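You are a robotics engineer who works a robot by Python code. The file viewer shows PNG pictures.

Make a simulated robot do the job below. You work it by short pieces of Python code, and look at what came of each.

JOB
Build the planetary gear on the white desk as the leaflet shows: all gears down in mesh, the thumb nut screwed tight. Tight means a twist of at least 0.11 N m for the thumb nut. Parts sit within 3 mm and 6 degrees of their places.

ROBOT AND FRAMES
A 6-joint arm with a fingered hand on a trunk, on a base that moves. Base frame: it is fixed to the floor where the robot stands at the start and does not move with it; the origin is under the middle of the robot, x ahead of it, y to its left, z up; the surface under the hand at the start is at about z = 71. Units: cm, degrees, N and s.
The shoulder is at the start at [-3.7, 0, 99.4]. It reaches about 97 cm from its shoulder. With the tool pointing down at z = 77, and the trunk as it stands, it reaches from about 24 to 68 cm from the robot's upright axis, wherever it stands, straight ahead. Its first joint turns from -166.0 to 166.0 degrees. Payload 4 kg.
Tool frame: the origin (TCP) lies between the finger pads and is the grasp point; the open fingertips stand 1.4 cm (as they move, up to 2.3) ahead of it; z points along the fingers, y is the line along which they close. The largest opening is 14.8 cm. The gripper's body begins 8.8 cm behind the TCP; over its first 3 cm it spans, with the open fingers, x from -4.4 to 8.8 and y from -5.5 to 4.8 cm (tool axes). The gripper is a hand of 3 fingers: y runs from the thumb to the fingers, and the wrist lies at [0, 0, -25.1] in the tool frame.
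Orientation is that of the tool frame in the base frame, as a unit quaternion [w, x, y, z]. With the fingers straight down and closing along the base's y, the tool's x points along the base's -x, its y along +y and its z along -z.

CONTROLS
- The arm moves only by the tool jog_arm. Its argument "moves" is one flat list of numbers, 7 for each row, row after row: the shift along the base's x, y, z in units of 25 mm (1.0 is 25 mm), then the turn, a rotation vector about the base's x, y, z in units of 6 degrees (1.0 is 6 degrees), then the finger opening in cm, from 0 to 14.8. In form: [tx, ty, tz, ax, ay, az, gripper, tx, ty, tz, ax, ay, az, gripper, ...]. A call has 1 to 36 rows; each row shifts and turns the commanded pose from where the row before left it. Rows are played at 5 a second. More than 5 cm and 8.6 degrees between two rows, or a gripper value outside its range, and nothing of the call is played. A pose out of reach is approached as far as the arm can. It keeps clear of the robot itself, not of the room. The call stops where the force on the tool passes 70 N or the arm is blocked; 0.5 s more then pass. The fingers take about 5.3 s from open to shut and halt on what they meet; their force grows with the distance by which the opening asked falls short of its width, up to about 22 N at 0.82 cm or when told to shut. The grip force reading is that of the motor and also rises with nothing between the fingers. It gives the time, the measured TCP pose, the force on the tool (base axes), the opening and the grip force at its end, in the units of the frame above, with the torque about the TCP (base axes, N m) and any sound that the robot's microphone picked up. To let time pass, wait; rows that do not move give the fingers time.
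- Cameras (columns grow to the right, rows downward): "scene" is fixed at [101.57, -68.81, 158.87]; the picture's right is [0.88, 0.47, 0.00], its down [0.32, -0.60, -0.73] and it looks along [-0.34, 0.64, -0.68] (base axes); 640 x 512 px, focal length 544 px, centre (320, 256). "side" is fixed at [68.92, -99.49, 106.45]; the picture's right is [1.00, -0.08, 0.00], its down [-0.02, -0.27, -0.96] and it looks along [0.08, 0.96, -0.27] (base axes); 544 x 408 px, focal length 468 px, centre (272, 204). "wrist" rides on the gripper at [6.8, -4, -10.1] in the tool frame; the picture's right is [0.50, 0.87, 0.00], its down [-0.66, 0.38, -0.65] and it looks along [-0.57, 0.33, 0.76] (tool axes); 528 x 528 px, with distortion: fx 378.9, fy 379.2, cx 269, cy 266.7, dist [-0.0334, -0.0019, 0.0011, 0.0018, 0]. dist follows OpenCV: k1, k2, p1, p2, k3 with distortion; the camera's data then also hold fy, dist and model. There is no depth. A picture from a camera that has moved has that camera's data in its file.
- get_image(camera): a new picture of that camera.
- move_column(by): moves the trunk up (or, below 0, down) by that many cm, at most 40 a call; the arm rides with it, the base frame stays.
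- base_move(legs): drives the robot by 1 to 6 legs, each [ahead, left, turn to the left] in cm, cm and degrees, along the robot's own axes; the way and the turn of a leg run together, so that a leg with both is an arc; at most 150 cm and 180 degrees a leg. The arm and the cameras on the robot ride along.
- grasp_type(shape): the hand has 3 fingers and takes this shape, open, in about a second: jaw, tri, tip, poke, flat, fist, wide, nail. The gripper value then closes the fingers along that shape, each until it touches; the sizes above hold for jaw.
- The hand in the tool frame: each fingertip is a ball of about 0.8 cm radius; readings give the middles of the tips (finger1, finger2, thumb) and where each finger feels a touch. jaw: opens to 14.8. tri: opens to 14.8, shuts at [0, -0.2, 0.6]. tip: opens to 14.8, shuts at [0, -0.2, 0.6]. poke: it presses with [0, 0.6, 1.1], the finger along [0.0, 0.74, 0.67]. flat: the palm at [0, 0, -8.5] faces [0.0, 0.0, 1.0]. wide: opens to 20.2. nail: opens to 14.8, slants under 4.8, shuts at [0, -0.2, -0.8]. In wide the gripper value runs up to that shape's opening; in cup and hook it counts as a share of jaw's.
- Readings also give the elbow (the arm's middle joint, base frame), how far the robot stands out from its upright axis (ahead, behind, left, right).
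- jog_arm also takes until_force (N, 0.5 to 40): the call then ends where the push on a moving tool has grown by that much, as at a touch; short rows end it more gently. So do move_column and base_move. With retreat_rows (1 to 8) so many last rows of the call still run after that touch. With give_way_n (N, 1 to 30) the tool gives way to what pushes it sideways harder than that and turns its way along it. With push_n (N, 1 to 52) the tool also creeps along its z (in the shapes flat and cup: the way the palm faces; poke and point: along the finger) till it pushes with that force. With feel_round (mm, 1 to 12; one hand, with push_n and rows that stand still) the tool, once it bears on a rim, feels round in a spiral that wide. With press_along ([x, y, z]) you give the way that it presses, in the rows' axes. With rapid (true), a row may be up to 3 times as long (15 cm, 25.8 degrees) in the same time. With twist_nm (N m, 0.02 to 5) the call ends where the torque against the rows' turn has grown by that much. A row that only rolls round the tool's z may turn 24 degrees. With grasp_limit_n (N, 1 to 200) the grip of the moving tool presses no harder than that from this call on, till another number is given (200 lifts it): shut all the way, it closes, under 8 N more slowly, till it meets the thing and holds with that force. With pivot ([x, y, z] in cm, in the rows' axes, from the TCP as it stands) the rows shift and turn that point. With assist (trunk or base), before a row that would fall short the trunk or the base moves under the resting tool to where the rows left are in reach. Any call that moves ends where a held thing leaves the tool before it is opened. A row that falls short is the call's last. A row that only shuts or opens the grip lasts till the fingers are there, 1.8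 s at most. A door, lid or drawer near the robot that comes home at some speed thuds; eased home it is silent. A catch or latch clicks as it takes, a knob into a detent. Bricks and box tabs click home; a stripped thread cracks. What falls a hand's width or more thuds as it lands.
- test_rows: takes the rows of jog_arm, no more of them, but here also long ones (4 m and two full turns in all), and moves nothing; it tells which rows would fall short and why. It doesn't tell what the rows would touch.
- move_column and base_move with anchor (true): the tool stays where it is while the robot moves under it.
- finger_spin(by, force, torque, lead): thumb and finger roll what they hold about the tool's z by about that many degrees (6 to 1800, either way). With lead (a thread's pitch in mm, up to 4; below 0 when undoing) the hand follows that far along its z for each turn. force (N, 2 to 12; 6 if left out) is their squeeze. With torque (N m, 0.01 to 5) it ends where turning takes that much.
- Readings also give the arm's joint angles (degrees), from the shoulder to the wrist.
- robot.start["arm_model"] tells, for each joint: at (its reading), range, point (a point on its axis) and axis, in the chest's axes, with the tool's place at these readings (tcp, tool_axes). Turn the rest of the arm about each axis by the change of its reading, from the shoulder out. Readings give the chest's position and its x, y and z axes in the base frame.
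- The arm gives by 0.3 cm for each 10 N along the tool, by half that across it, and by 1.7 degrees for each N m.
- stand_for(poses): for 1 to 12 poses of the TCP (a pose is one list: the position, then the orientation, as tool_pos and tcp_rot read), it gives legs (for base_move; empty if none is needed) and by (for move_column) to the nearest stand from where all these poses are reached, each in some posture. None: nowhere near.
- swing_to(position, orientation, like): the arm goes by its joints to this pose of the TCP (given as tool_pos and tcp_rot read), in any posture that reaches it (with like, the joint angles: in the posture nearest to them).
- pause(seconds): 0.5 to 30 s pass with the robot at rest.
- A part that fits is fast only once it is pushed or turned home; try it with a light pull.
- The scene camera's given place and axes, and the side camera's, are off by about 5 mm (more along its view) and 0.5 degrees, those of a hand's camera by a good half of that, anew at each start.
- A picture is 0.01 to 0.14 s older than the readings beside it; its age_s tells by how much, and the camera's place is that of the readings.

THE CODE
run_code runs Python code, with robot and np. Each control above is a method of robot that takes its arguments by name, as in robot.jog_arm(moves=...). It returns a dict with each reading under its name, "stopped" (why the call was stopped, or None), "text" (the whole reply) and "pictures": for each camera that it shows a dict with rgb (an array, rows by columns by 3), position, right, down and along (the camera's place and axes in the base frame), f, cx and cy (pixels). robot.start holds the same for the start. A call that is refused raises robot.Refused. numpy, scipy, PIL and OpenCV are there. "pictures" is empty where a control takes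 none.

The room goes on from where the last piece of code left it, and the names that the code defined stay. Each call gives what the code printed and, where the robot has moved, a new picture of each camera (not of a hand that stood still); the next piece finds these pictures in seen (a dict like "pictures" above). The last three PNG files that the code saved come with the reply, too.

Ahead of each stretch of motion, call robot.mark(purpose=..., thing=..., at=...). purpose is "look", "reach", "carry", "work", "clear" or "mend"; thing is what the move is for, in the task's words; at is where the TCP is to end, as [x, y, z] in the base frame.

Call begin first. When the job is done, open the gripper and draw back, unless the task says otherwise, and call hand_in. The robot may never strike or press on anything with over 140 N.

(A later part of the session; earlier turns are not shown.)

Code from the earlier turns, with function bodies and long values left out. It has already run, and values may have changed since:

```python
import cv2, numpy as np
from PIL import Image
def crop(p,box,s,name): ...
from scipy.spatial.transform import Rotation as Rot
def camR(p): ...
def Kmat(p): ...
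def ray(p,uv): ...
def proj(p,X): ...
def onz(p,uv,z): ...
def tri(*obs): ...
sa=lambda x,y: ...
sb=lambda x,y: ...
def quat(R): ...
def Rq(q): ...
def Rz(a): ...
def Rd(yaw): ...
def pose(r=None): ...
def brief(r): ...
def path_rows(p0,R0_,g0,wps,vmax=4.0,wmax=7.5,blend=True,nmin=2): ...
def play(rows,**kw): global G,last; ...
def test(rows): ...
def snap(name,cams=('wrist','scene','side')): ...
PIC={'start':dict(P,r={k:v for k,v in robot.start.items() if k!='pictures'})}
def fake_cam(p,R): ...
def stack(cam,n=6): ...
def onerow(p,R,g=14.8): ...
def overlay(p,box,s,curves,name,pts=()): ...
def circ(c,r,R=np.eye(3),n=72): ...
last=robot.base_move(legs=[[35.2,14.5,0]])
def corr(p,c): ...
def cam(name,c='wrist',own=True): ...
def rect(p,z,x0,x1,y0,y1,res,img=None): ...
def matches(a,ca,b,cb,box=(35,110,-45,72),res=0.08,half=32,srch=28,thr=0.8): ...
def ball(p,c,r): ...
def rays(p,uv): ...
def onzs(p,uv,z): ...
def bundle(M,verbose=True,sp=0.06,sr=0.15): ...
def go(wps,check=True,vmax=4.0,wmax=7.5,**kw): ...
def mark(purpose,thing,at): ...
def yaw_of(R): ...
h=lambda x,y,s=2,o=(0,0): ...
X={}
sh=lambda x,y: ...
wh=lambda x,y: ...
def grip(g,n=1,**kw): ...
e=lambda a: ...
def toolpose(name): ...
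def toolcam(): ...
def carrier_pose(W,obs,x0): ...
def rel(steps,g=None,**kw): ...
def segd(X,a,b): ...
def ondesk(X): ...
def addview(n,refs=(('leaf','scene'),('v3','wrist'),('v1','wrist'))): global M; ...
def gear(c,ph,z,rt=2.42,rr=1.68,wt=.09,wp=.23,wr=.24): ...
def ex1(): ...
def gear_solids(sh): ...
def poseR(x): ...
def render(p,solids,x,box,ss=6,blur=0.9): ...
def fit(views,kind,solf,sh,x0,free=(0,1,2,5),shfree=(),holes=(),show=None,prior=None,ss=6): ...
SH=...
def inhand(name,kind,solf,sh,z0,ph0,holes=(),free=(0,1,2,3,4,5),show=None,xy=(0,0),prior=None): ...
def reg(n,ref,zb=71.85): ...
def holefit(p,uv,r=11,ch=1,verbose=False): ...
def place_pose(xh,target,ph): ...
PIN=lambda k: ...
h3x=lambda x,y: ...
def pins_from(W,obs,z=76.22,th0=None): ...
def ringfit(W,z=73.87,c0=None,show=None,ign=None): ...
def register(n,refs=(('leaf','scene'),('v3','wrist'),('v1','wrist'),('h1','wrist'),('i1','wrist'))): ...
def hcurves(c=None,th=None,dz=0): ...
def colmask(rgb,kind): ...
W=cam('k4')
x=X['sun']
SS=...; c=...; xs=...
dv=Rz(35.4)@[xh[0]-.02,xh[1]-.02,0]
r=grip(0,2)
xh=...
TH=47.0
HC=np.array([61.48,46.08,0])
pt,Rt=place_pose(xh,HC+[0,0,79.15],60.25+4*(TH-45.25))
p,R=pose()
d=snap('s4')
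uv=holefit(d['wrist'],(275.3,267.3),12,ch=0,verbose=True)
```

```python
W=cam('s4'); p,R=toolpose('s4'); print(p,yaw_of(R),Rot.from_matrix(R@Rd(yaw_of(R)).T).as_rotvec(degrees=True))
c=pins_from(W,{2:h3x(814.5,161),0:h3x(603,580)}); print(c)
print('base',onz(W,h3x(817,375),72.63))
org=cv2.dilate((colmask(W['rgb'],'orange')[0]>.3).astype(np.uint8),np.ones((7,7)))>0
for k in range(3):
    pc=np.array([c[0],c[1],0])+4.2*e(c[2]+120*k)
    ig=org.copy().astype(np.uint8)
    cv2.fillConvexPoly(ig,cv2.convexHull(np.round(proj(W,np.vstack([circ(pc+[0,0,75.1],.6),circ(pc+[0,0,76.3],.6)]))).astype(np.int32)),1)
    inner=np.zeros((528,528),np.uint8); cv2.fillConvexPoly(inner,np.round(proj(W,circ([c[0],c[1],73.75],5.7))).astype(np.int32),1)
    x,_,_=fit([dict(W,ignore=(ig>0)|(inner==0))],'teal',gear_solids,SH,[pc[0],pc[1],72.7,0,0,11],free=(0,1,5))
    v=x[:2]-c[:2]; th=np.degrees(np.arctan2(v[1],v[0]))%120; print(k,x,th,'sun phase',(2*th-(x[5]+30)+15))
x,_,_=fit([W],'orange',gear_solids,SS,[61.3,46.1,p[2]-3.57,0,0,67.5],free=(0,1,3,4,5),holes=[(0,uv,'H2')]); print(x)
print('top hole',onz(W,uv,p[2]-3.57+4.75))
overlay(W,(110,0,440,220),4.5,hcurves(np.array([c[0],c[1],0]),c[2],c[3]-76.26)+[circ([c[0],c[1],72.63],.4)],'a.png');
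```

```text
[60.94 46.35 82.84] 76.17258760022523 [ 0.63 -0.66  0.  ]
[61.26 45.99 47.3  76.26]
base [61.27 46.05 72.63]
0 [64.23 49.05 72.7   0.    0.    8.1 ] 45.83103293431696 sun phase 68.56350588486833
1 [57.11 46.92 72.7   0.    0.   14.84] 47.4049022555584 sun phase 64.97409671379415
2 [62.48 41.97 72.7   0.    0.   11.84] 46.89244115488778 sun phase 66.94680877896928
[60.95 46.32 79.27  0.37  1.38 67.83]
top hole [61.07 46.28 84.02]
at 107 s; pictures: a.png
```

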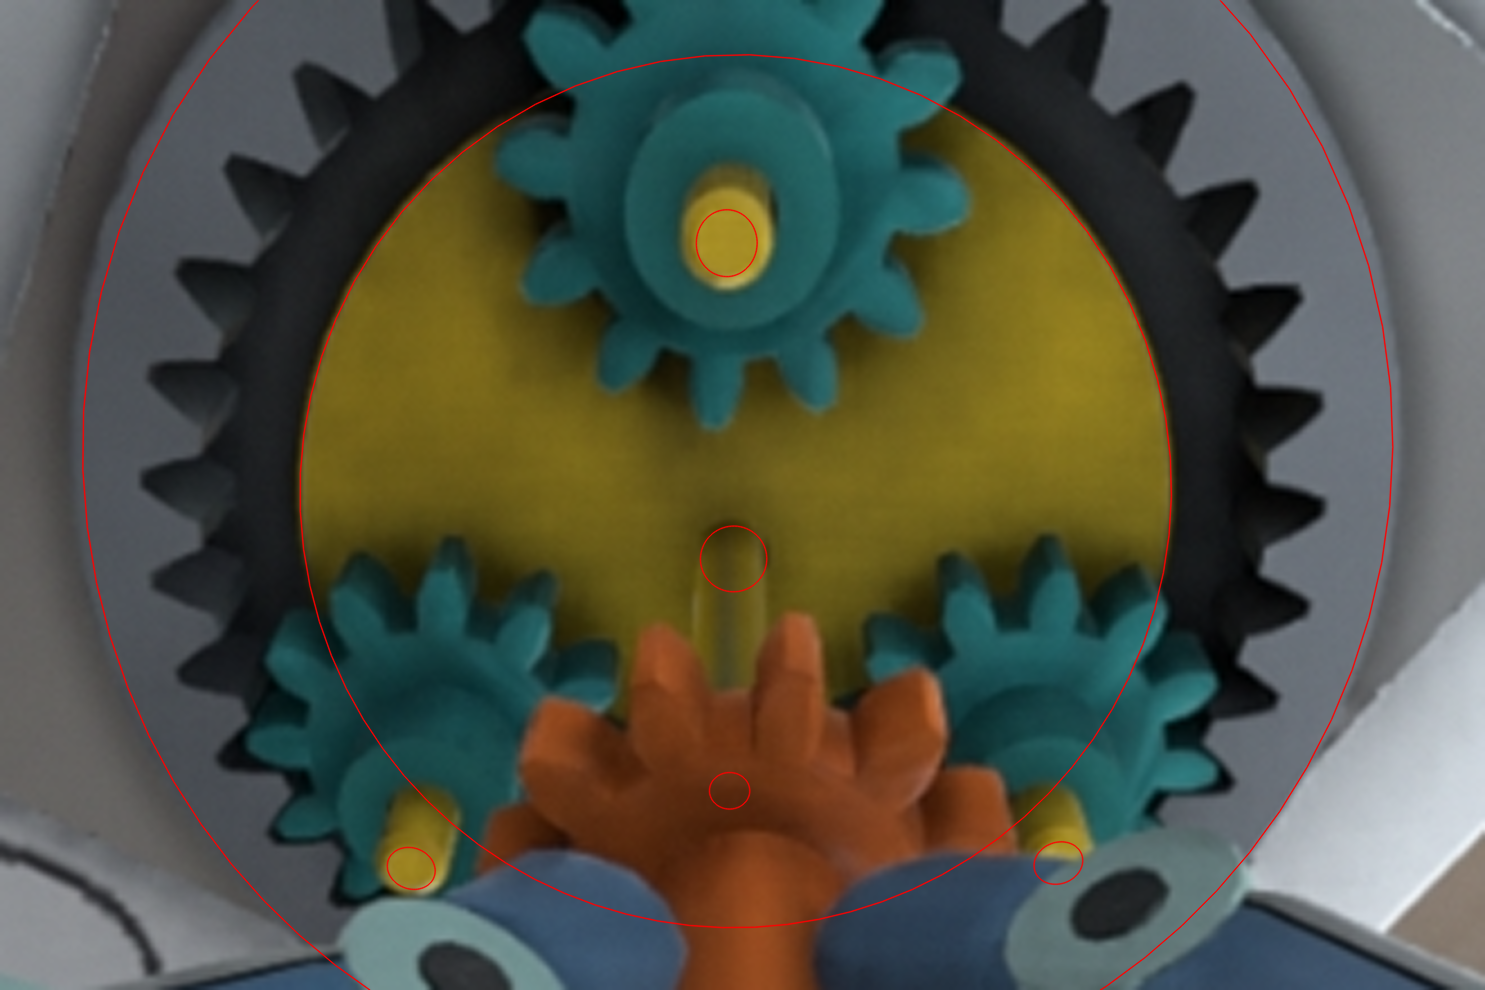

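```python
rel([(0.21,-0.29,-0.3,(-0.3,-1.2,-0.5),2),(0,0,-2.0,0,5),(-0.04,0,-2.7,0,6)],until_force=4)
d=snap('s5'); W=cam('s5'); print(toolpose('s5')[0],last['wrist_torque'])
crop(d['wrist'],(0,0,528,400),3,'a.png')
```

```text
STOPPED stopped in row 13: the force on the tool changed by as much as was asked; the commanded pose now lies on the row's line, as far along as the tool got
pos [61.42 46.03 78.46] yaw 76.2 F [-0.9, 0.9, -0.1] gap 1.47 grip 14.5 t 110.4
[61.33 46.03 78.32] [0.01, 0.03, -0.04]
at 110 s; pictures: scene, wrist, side, a.png
```

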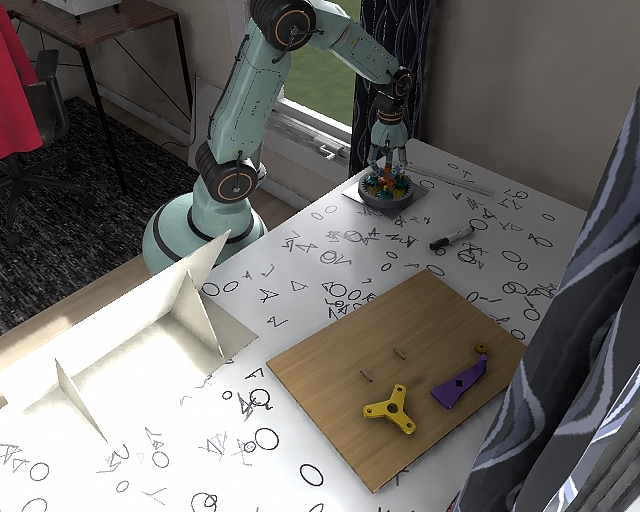

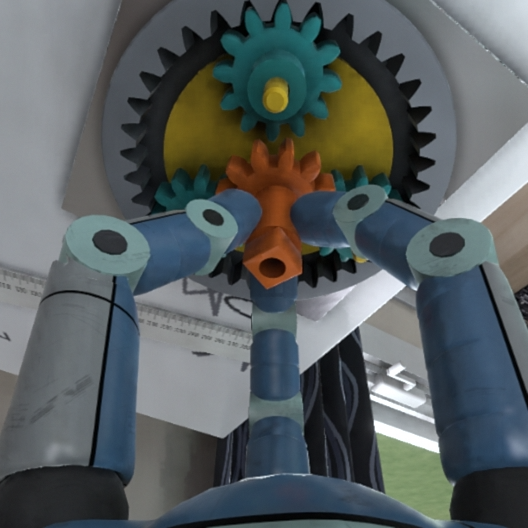

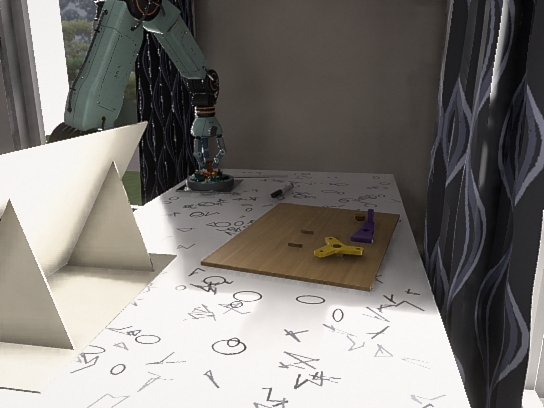

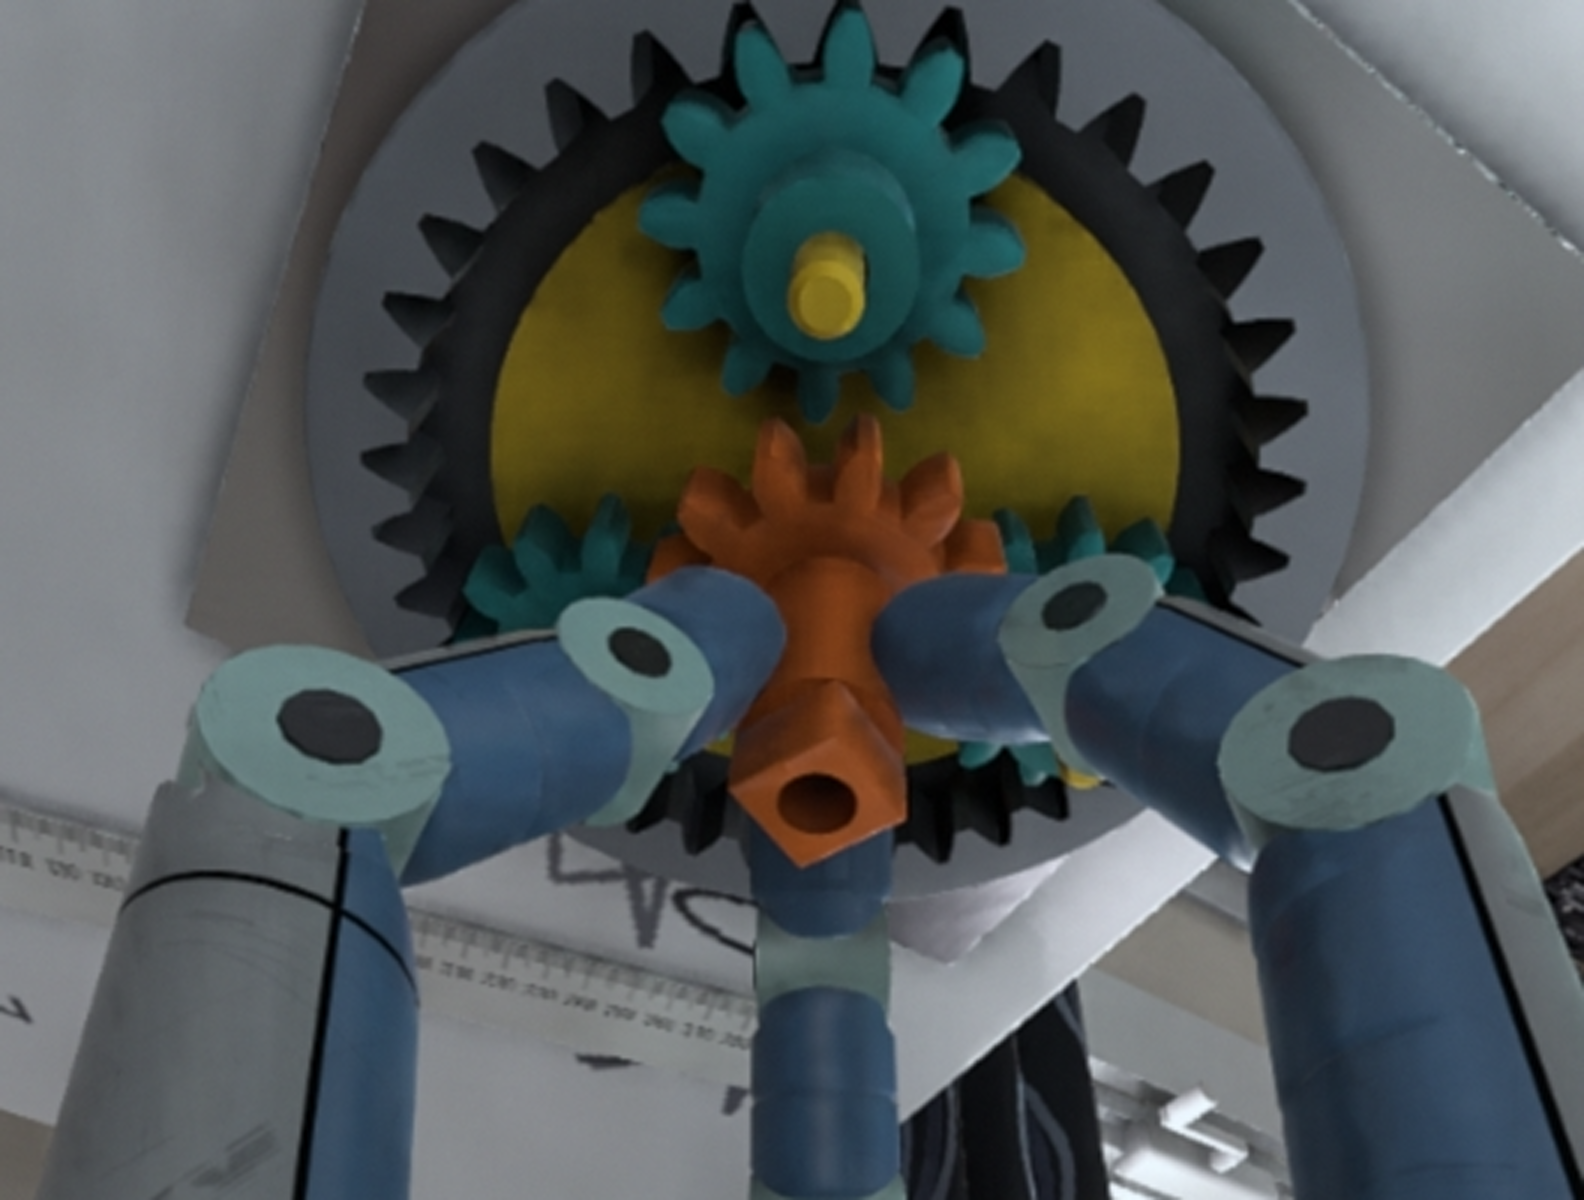

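```python
W=cam('s5'); p,R=toolpose('s5'); print(p,yaw_of(R),Rot.from_matrix(R@Rd(yaw_of(R)).T).as_rotvec(degrees=True))
print(ringfit(W,73.75)); pc=onz(W,h3x(826,301),76.26); print(pc,pc-4.2*e(287.3))
uv=holefit(W,(272,267.3),12,ch=0,verbose=True)
x,_,_=fit([W],'orange',gear_solids,SS,[61.3,46.1,p[2]-3.57,0,0,67.5],free=(0,1,3,4,5),holes=[(0,uv,'H2')],show='b.png'); print(x)
print('top hole',onz(W,uv,p[2]-3.57+4.75))
c=pc-4.2*e(287.3); c[2]=0
overlay(W,(80,0,480,320),4,hcurves(c,47.3),'a.png');
print(last['text'])
```

```text
[61.33 46.03 78.32] 76.20525180924852 [ 0.55 -1.73  0.  ]
(np.float64(5.25606277454203), array([61.45, 46.02]), 20, np.float64(0.023531722890513758))
[62.66 41.99 76.26] [61.41 46.   76.26]
hole [271.87 267.5 ] [20.18 26.64]
[61.44 46.04 74.75  0.48  0.34 65.16]
top hole [61.48 45.99 79.5 ]
clock: 110.4
tool_pos: [61.42, 46.03, 78.46]
tcp_rot: [0.014, -0.617, 0.787, -0.007]
wrist_force: [-0.9, 0.9, -0.1]
wrist_torque: [0.01, 0.03, -0.04]
finger_gap: 1.47
grip_force: 14.5
shape: jaw
fingertips: [[1.19, 0.75, 0.5], [-1.15, 0.45, 0.41], [0.02, -1.5, 0.64]]
touch: [[0.9, 0.3, 0.41], [-0.81, 0.19, 0.6], [-0.05, -1.02, 0.5]]
joint angles: [-53.5, 6.1, 0.0, 117.6, -16.5, 47.8, -102.5]
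elbow: [46.4, 20.98, 123.25]
joints allow a turn about the tool's z of: [270.0, -70.0]
trunk travel left (down, up): [-4.3, 27.4]
robot x, y, heading: [35.13, 14.87, -0.1]
stands out: [32.0, 31.3, 36.9, 26.0]
chest position: [30.51, 14.71, 89.46]
chest axes: [[0.9712, -0.0001, -0.2384], [0.0, 1.0, -0.0001], [0.2384, 0.0001, 0.9712]]
stopped in row 13: the force on the tool changed by as much as was asked; the commanded pose now lies on the row's line, as far along as the tool got
at 110 s; pictures: b.png, a.png
```

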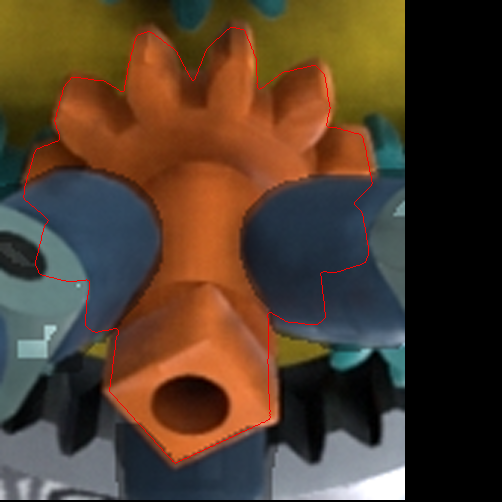

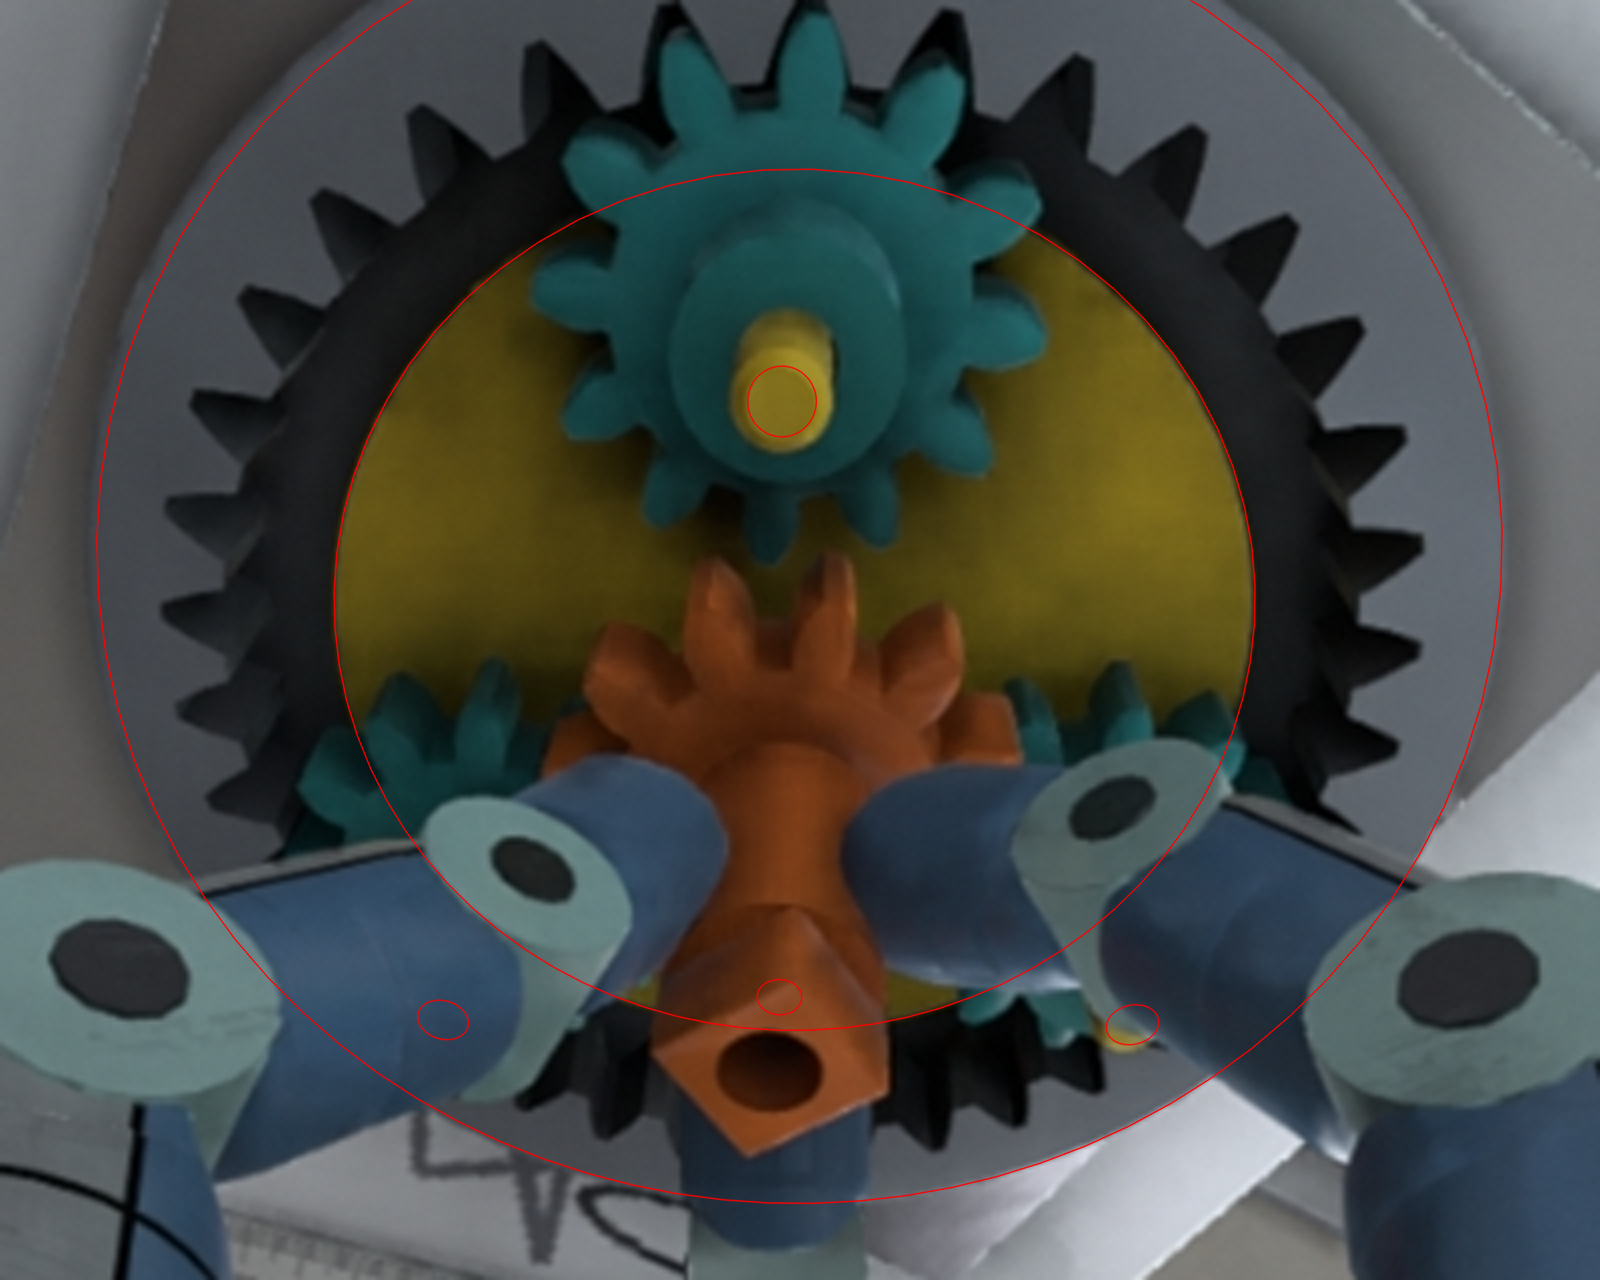

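```python
rel([(-0.04,0.02,-0.5,1.5,2),(0,0,-1.65,0,6)],until_force=5)
d=snap('s6'); W=cam('s6'); print(toolpose('s6')[0],last['wrist_torque'])
crop(d['wrist'],(0,0,528,400),3,'a.png')
```

```text
pos [61.46 45.97 76.3 ] yaw 77.4 F [-0.2, 0.9, 0.4] gap 1.47 grip 15.3 t 112.3
[61.35 45.96 76.29] [0.03, 0.0, -0.01]
at 112 s; pictures: scene, wrist, side, a.png
```

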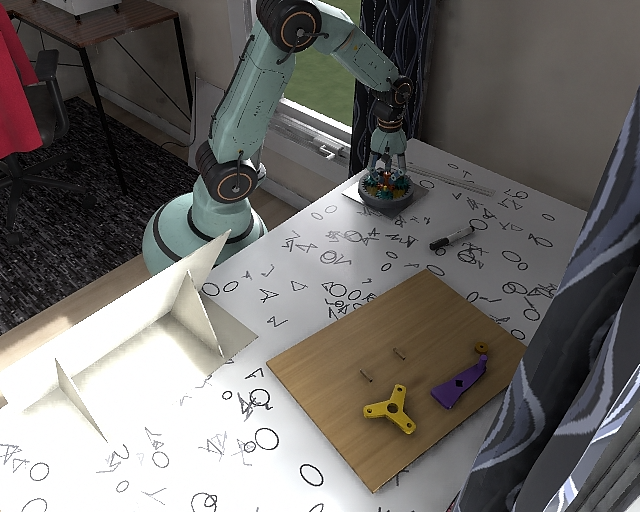

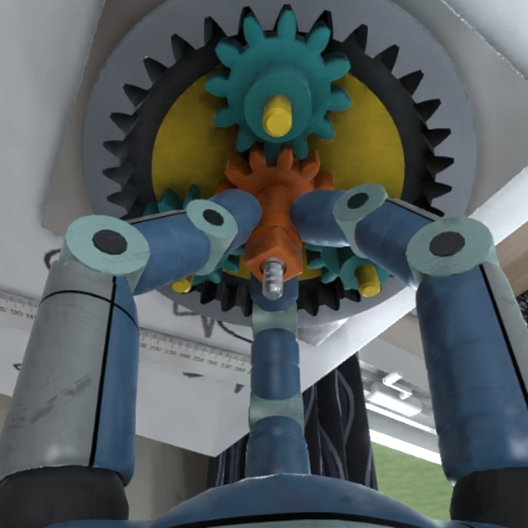

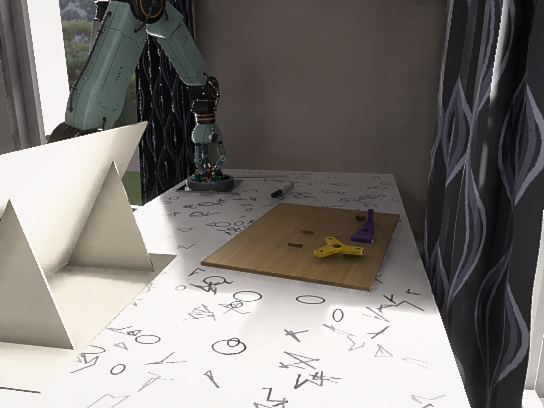

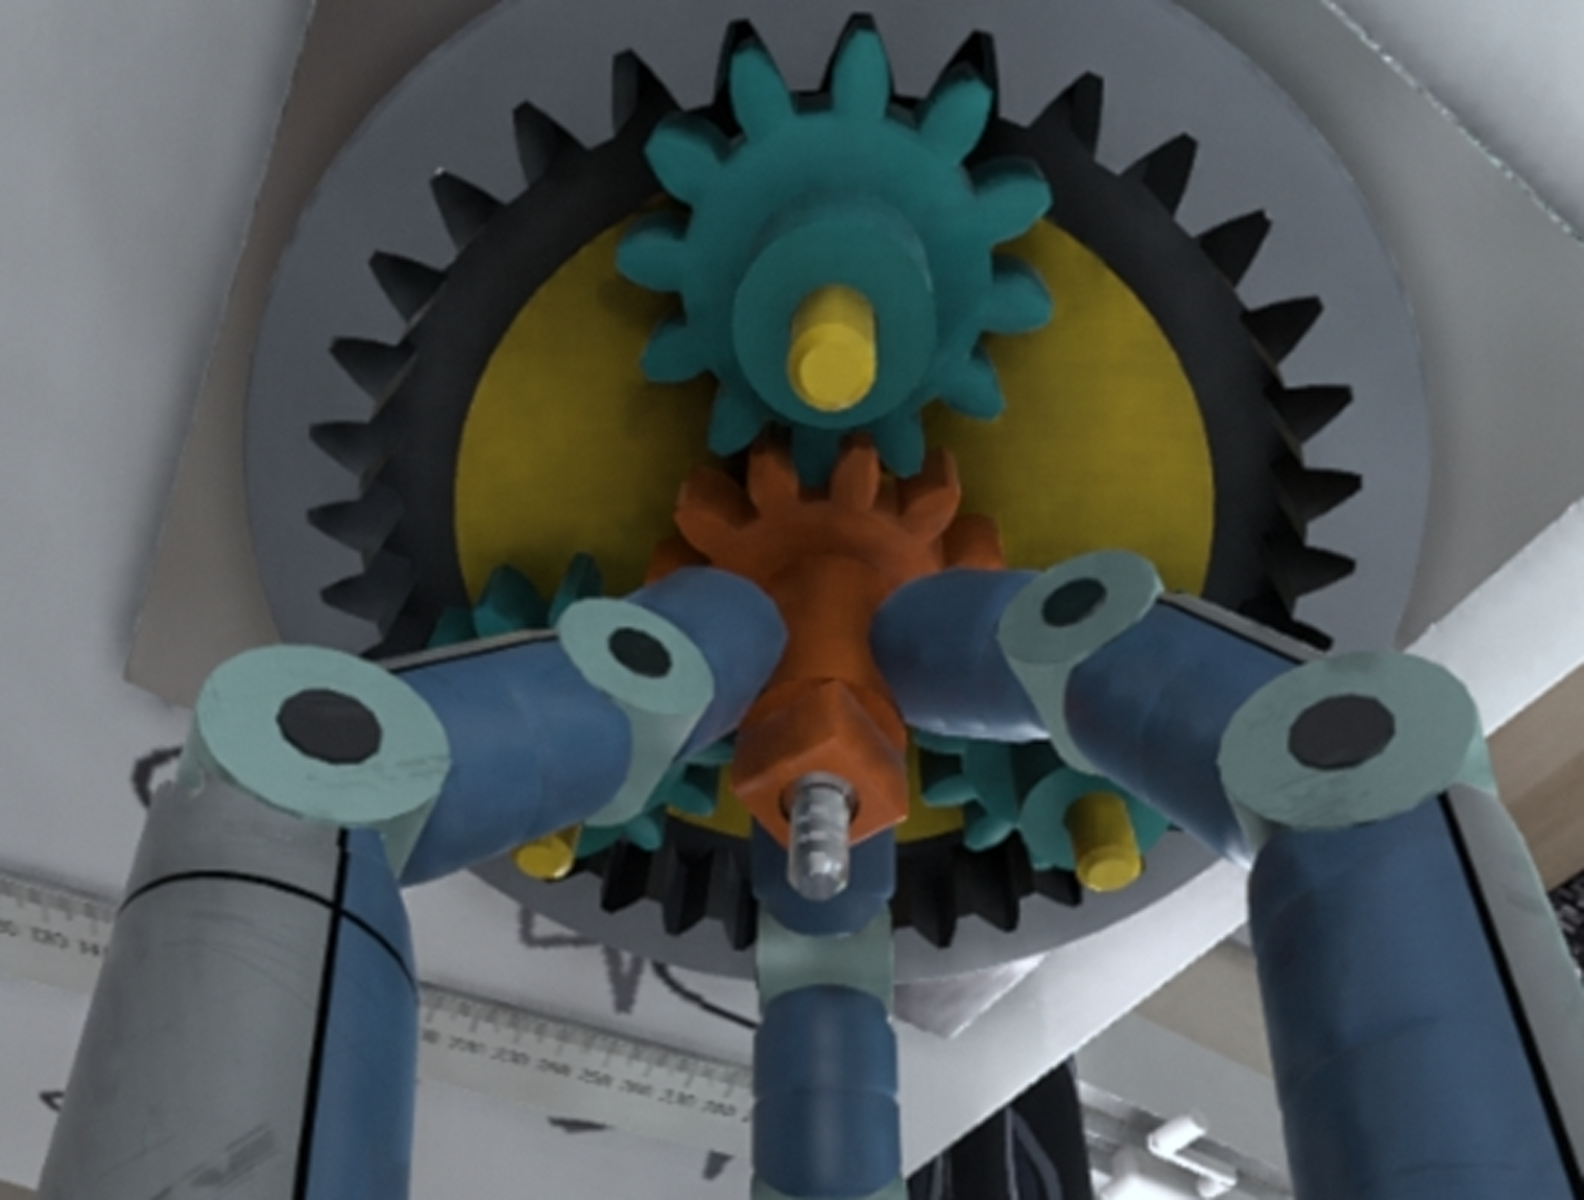

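```python
p,R=pose()
mark('clear','sun gear',p+[0,0,6])
grip(3.2); d=snap('s7')
crop(d['wrist'],(0,0,528,400),3,'a.png')
for n in('p3a','p3g','p3b','p1a'): register(n)
W=cam('p3a'); S=cam('leaf','scene'); D=cam('leaf','side')
hs=[]
for w_,s_,d_ in(((757.5,623),(531,592),(835,480)),((805,507),(437,603),(757,505)),((614,666),(598,661),(940,493)),((855.5,679),(558,518),(803,443))):
    Xp,er=tri((W,h(*w_)),(S,sa(*s_)),(D,sb(*d_))); hs.append(Xp); print(Xp,er)
for q in hs[1:]: v=q-hs[0]; print(np.hypot(*v[:2]),np.degrees(np.arctan2(v[1],v[0])))
c=hs[0]
Sst=dict(cam('leaf','scene'),rgb=stack('scene',6)['rgb']); Dst=dict(D,rgb=stack('side',6)['rgb'])
ims=[np.clip(rect(p_,z,c[0]-6,c[0]+6,c[1]-6,c[1]+6,0.024)[:500,:500]*1.5,0,255).astype(np.uint8) for z in(73.6,72.7) for p_ in(W,cam('p3b'),Sst)]
Image.fromarray(np.vstack([np.hstack(ims[:3]),np.hstack(ims[3:])])).save('b.png')
a=cv2.resize(np.clip(Dst['rgb'][228:268,305:370]*1.8,0,255).astype(np.uint8),None,fx=13,fy=13,interpolation=cv2.INTER_CUBIC)
b=cv2.resize(np.clip(PIC['p3g']['wrist']['rgb'][270:400,290:450]*1.5,0,255).astype(np.uint8),None,fx=4,fy=4,interpolation=cv2.INTER_CUBIC)
Image.fromarray(np.hstack([a,b])).save('c.png')
```

```text
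few matches 0
few matches 0
few matches 0
few matches 0
[ 88.4  -16.36  73.6 ] [array([-0.2,  0.7]), array([0.2, 0.3]), array([-0.4, -0. ])]
[ 84.93 -18.82  73.68] [array([ 0.2, -0.2]), array([0.2, 0.2]), array([-0.2, -0.1])]
[ 92.17 -18.17  73.62] [array([0.5, 0.2]), array([-0.1,  0.1]), array([0.2, 0. ])]
[ 88.05 -12.23  73.64] [array([0.1, 0. ]), array([0.1, 0.1]), array([-0.1, -0.1])]
4.253079875970764 -144.62434346567412
4.1852861675701964 -25.608594838921675
4.142587816218108 94.88140554892175
at 113 s; pictures: scene, wrist, side, a.png, b.png, c.png
```

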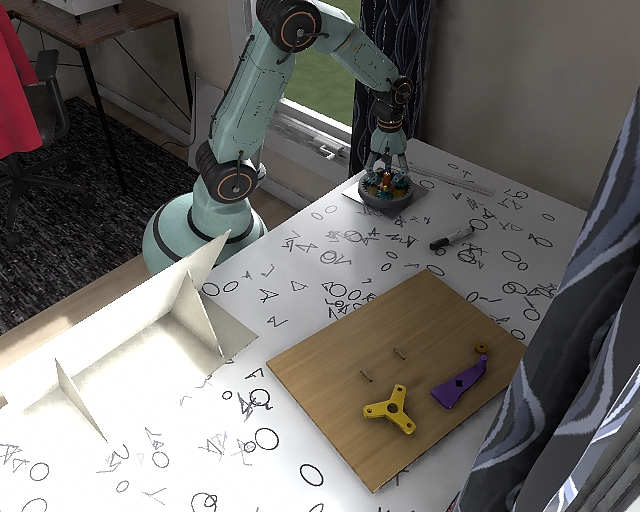

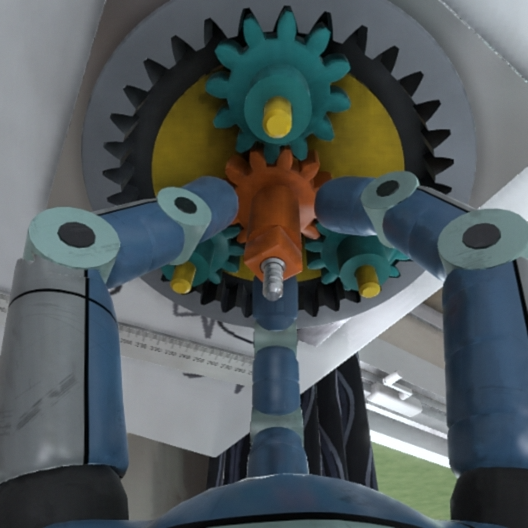

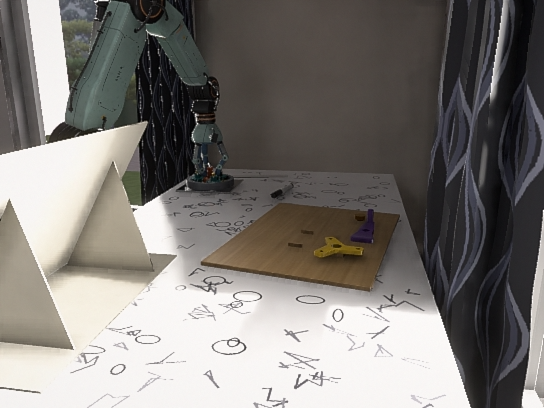

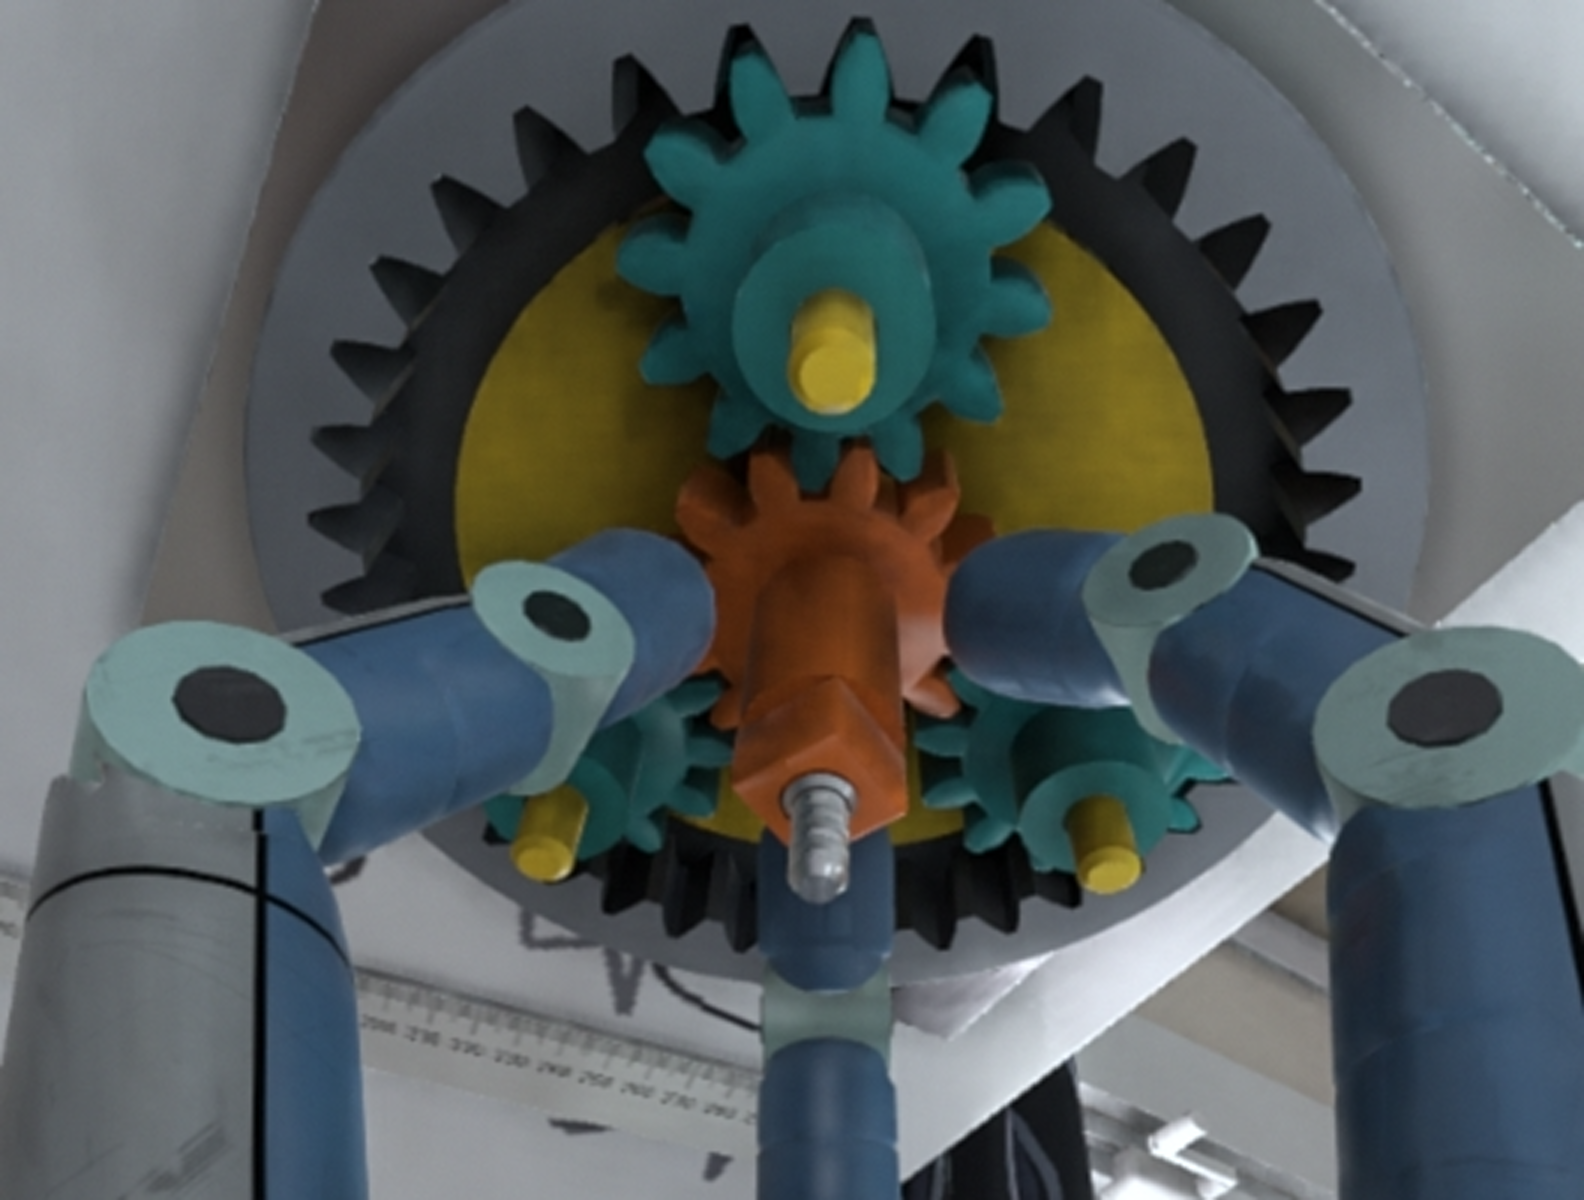

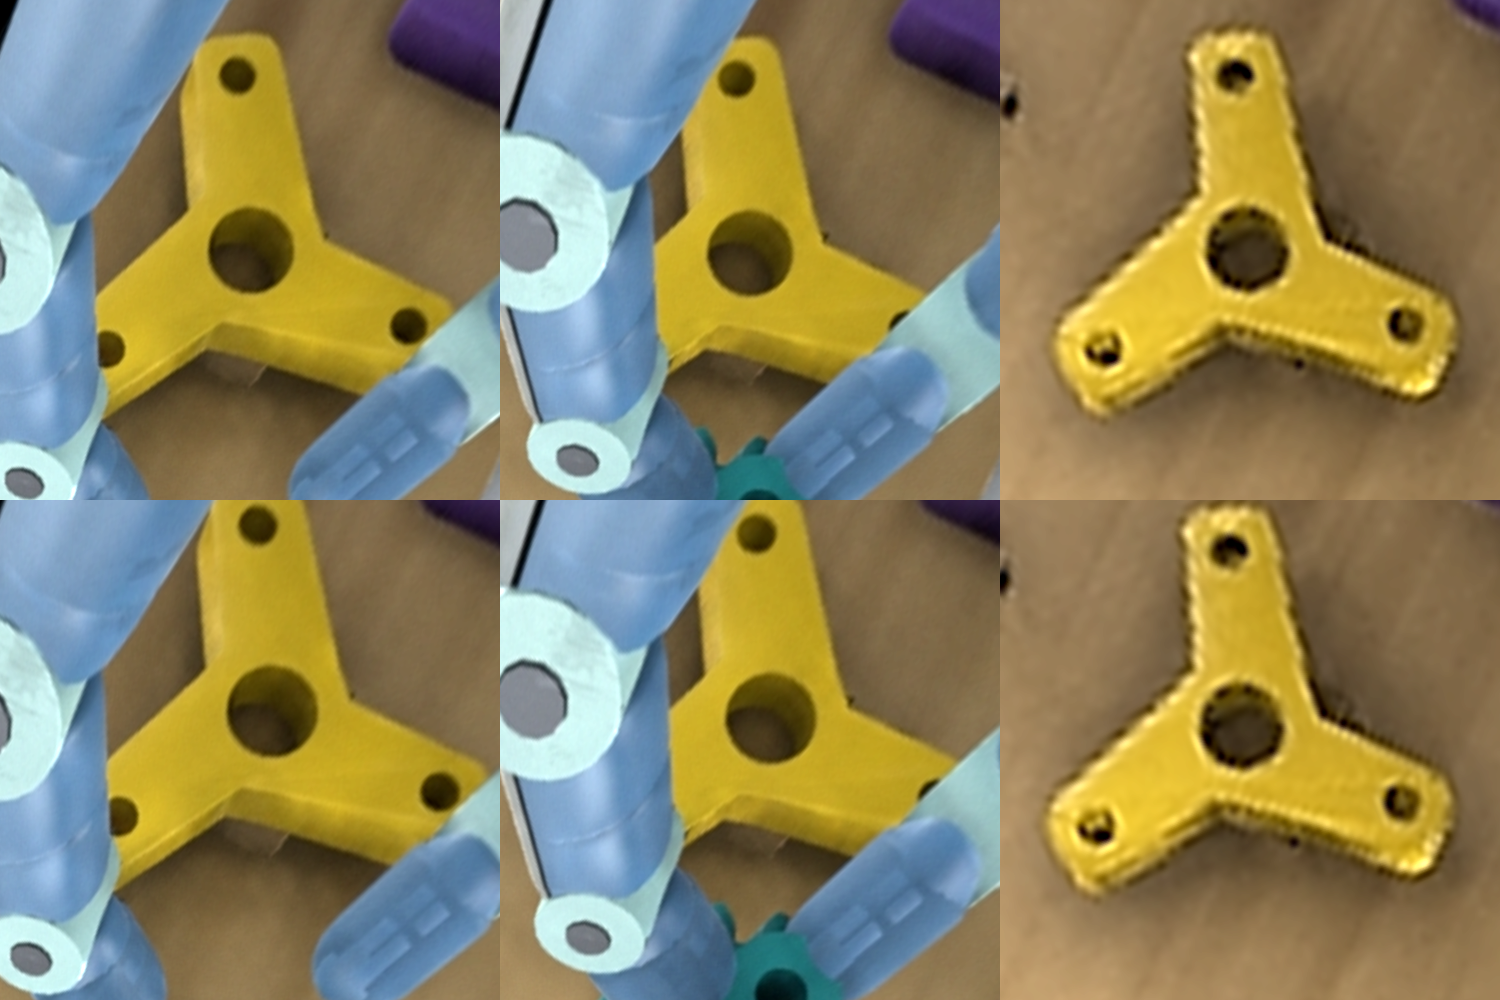

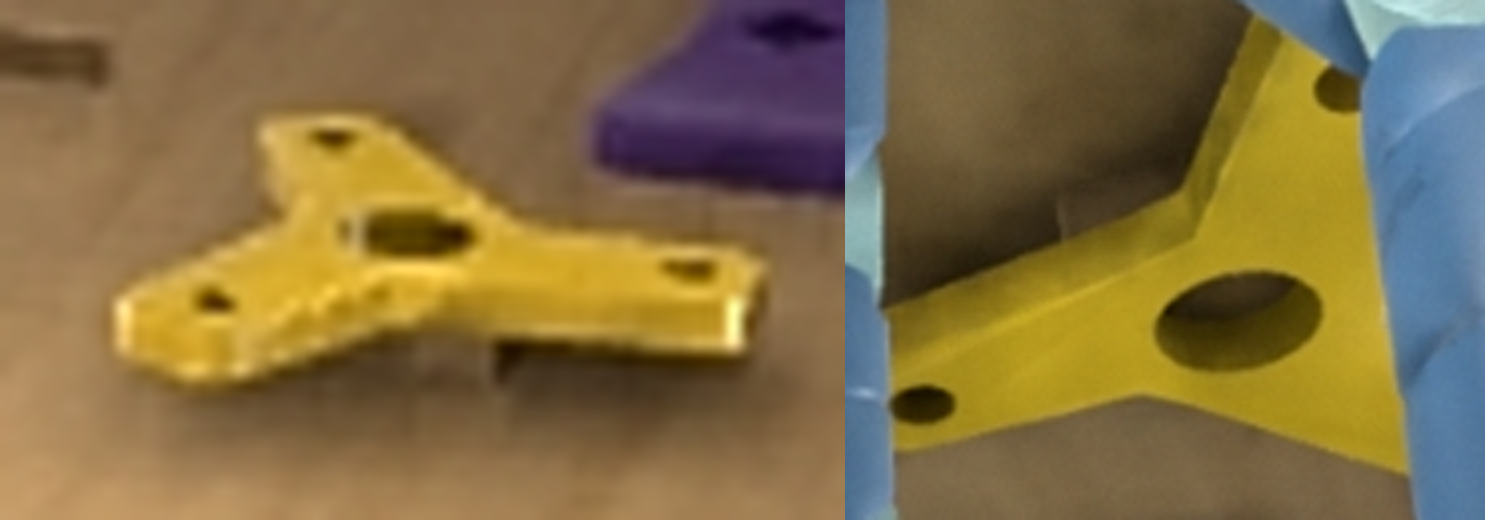

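```python
p,R=pose(); x=np.mean(hs[1:],0); mark('reach','carrier top plate',(x[0],x[1],73.8))
go([(p+[0,0,5.8],R,3.4),([x[0]-.5,x[1]+1,81.5],Rd(4.9),5.4),([x[0],x[1],77.0],Rd(4.9),5.4)])
d=snap('t1')
crop(d['wrist'],(0,0,528,400),3,'a.png')
```

```text
21 rows; pos [ 88.22 -16.41  77.03] err [-0.16 -0.    0.03] rot err [-0.1  -0.23  0.26] F [-0.5, 0.0, 0.8] gap 5.27 grip 0.1
at 118 s; pictures: scene, wrist, side, a.png
```

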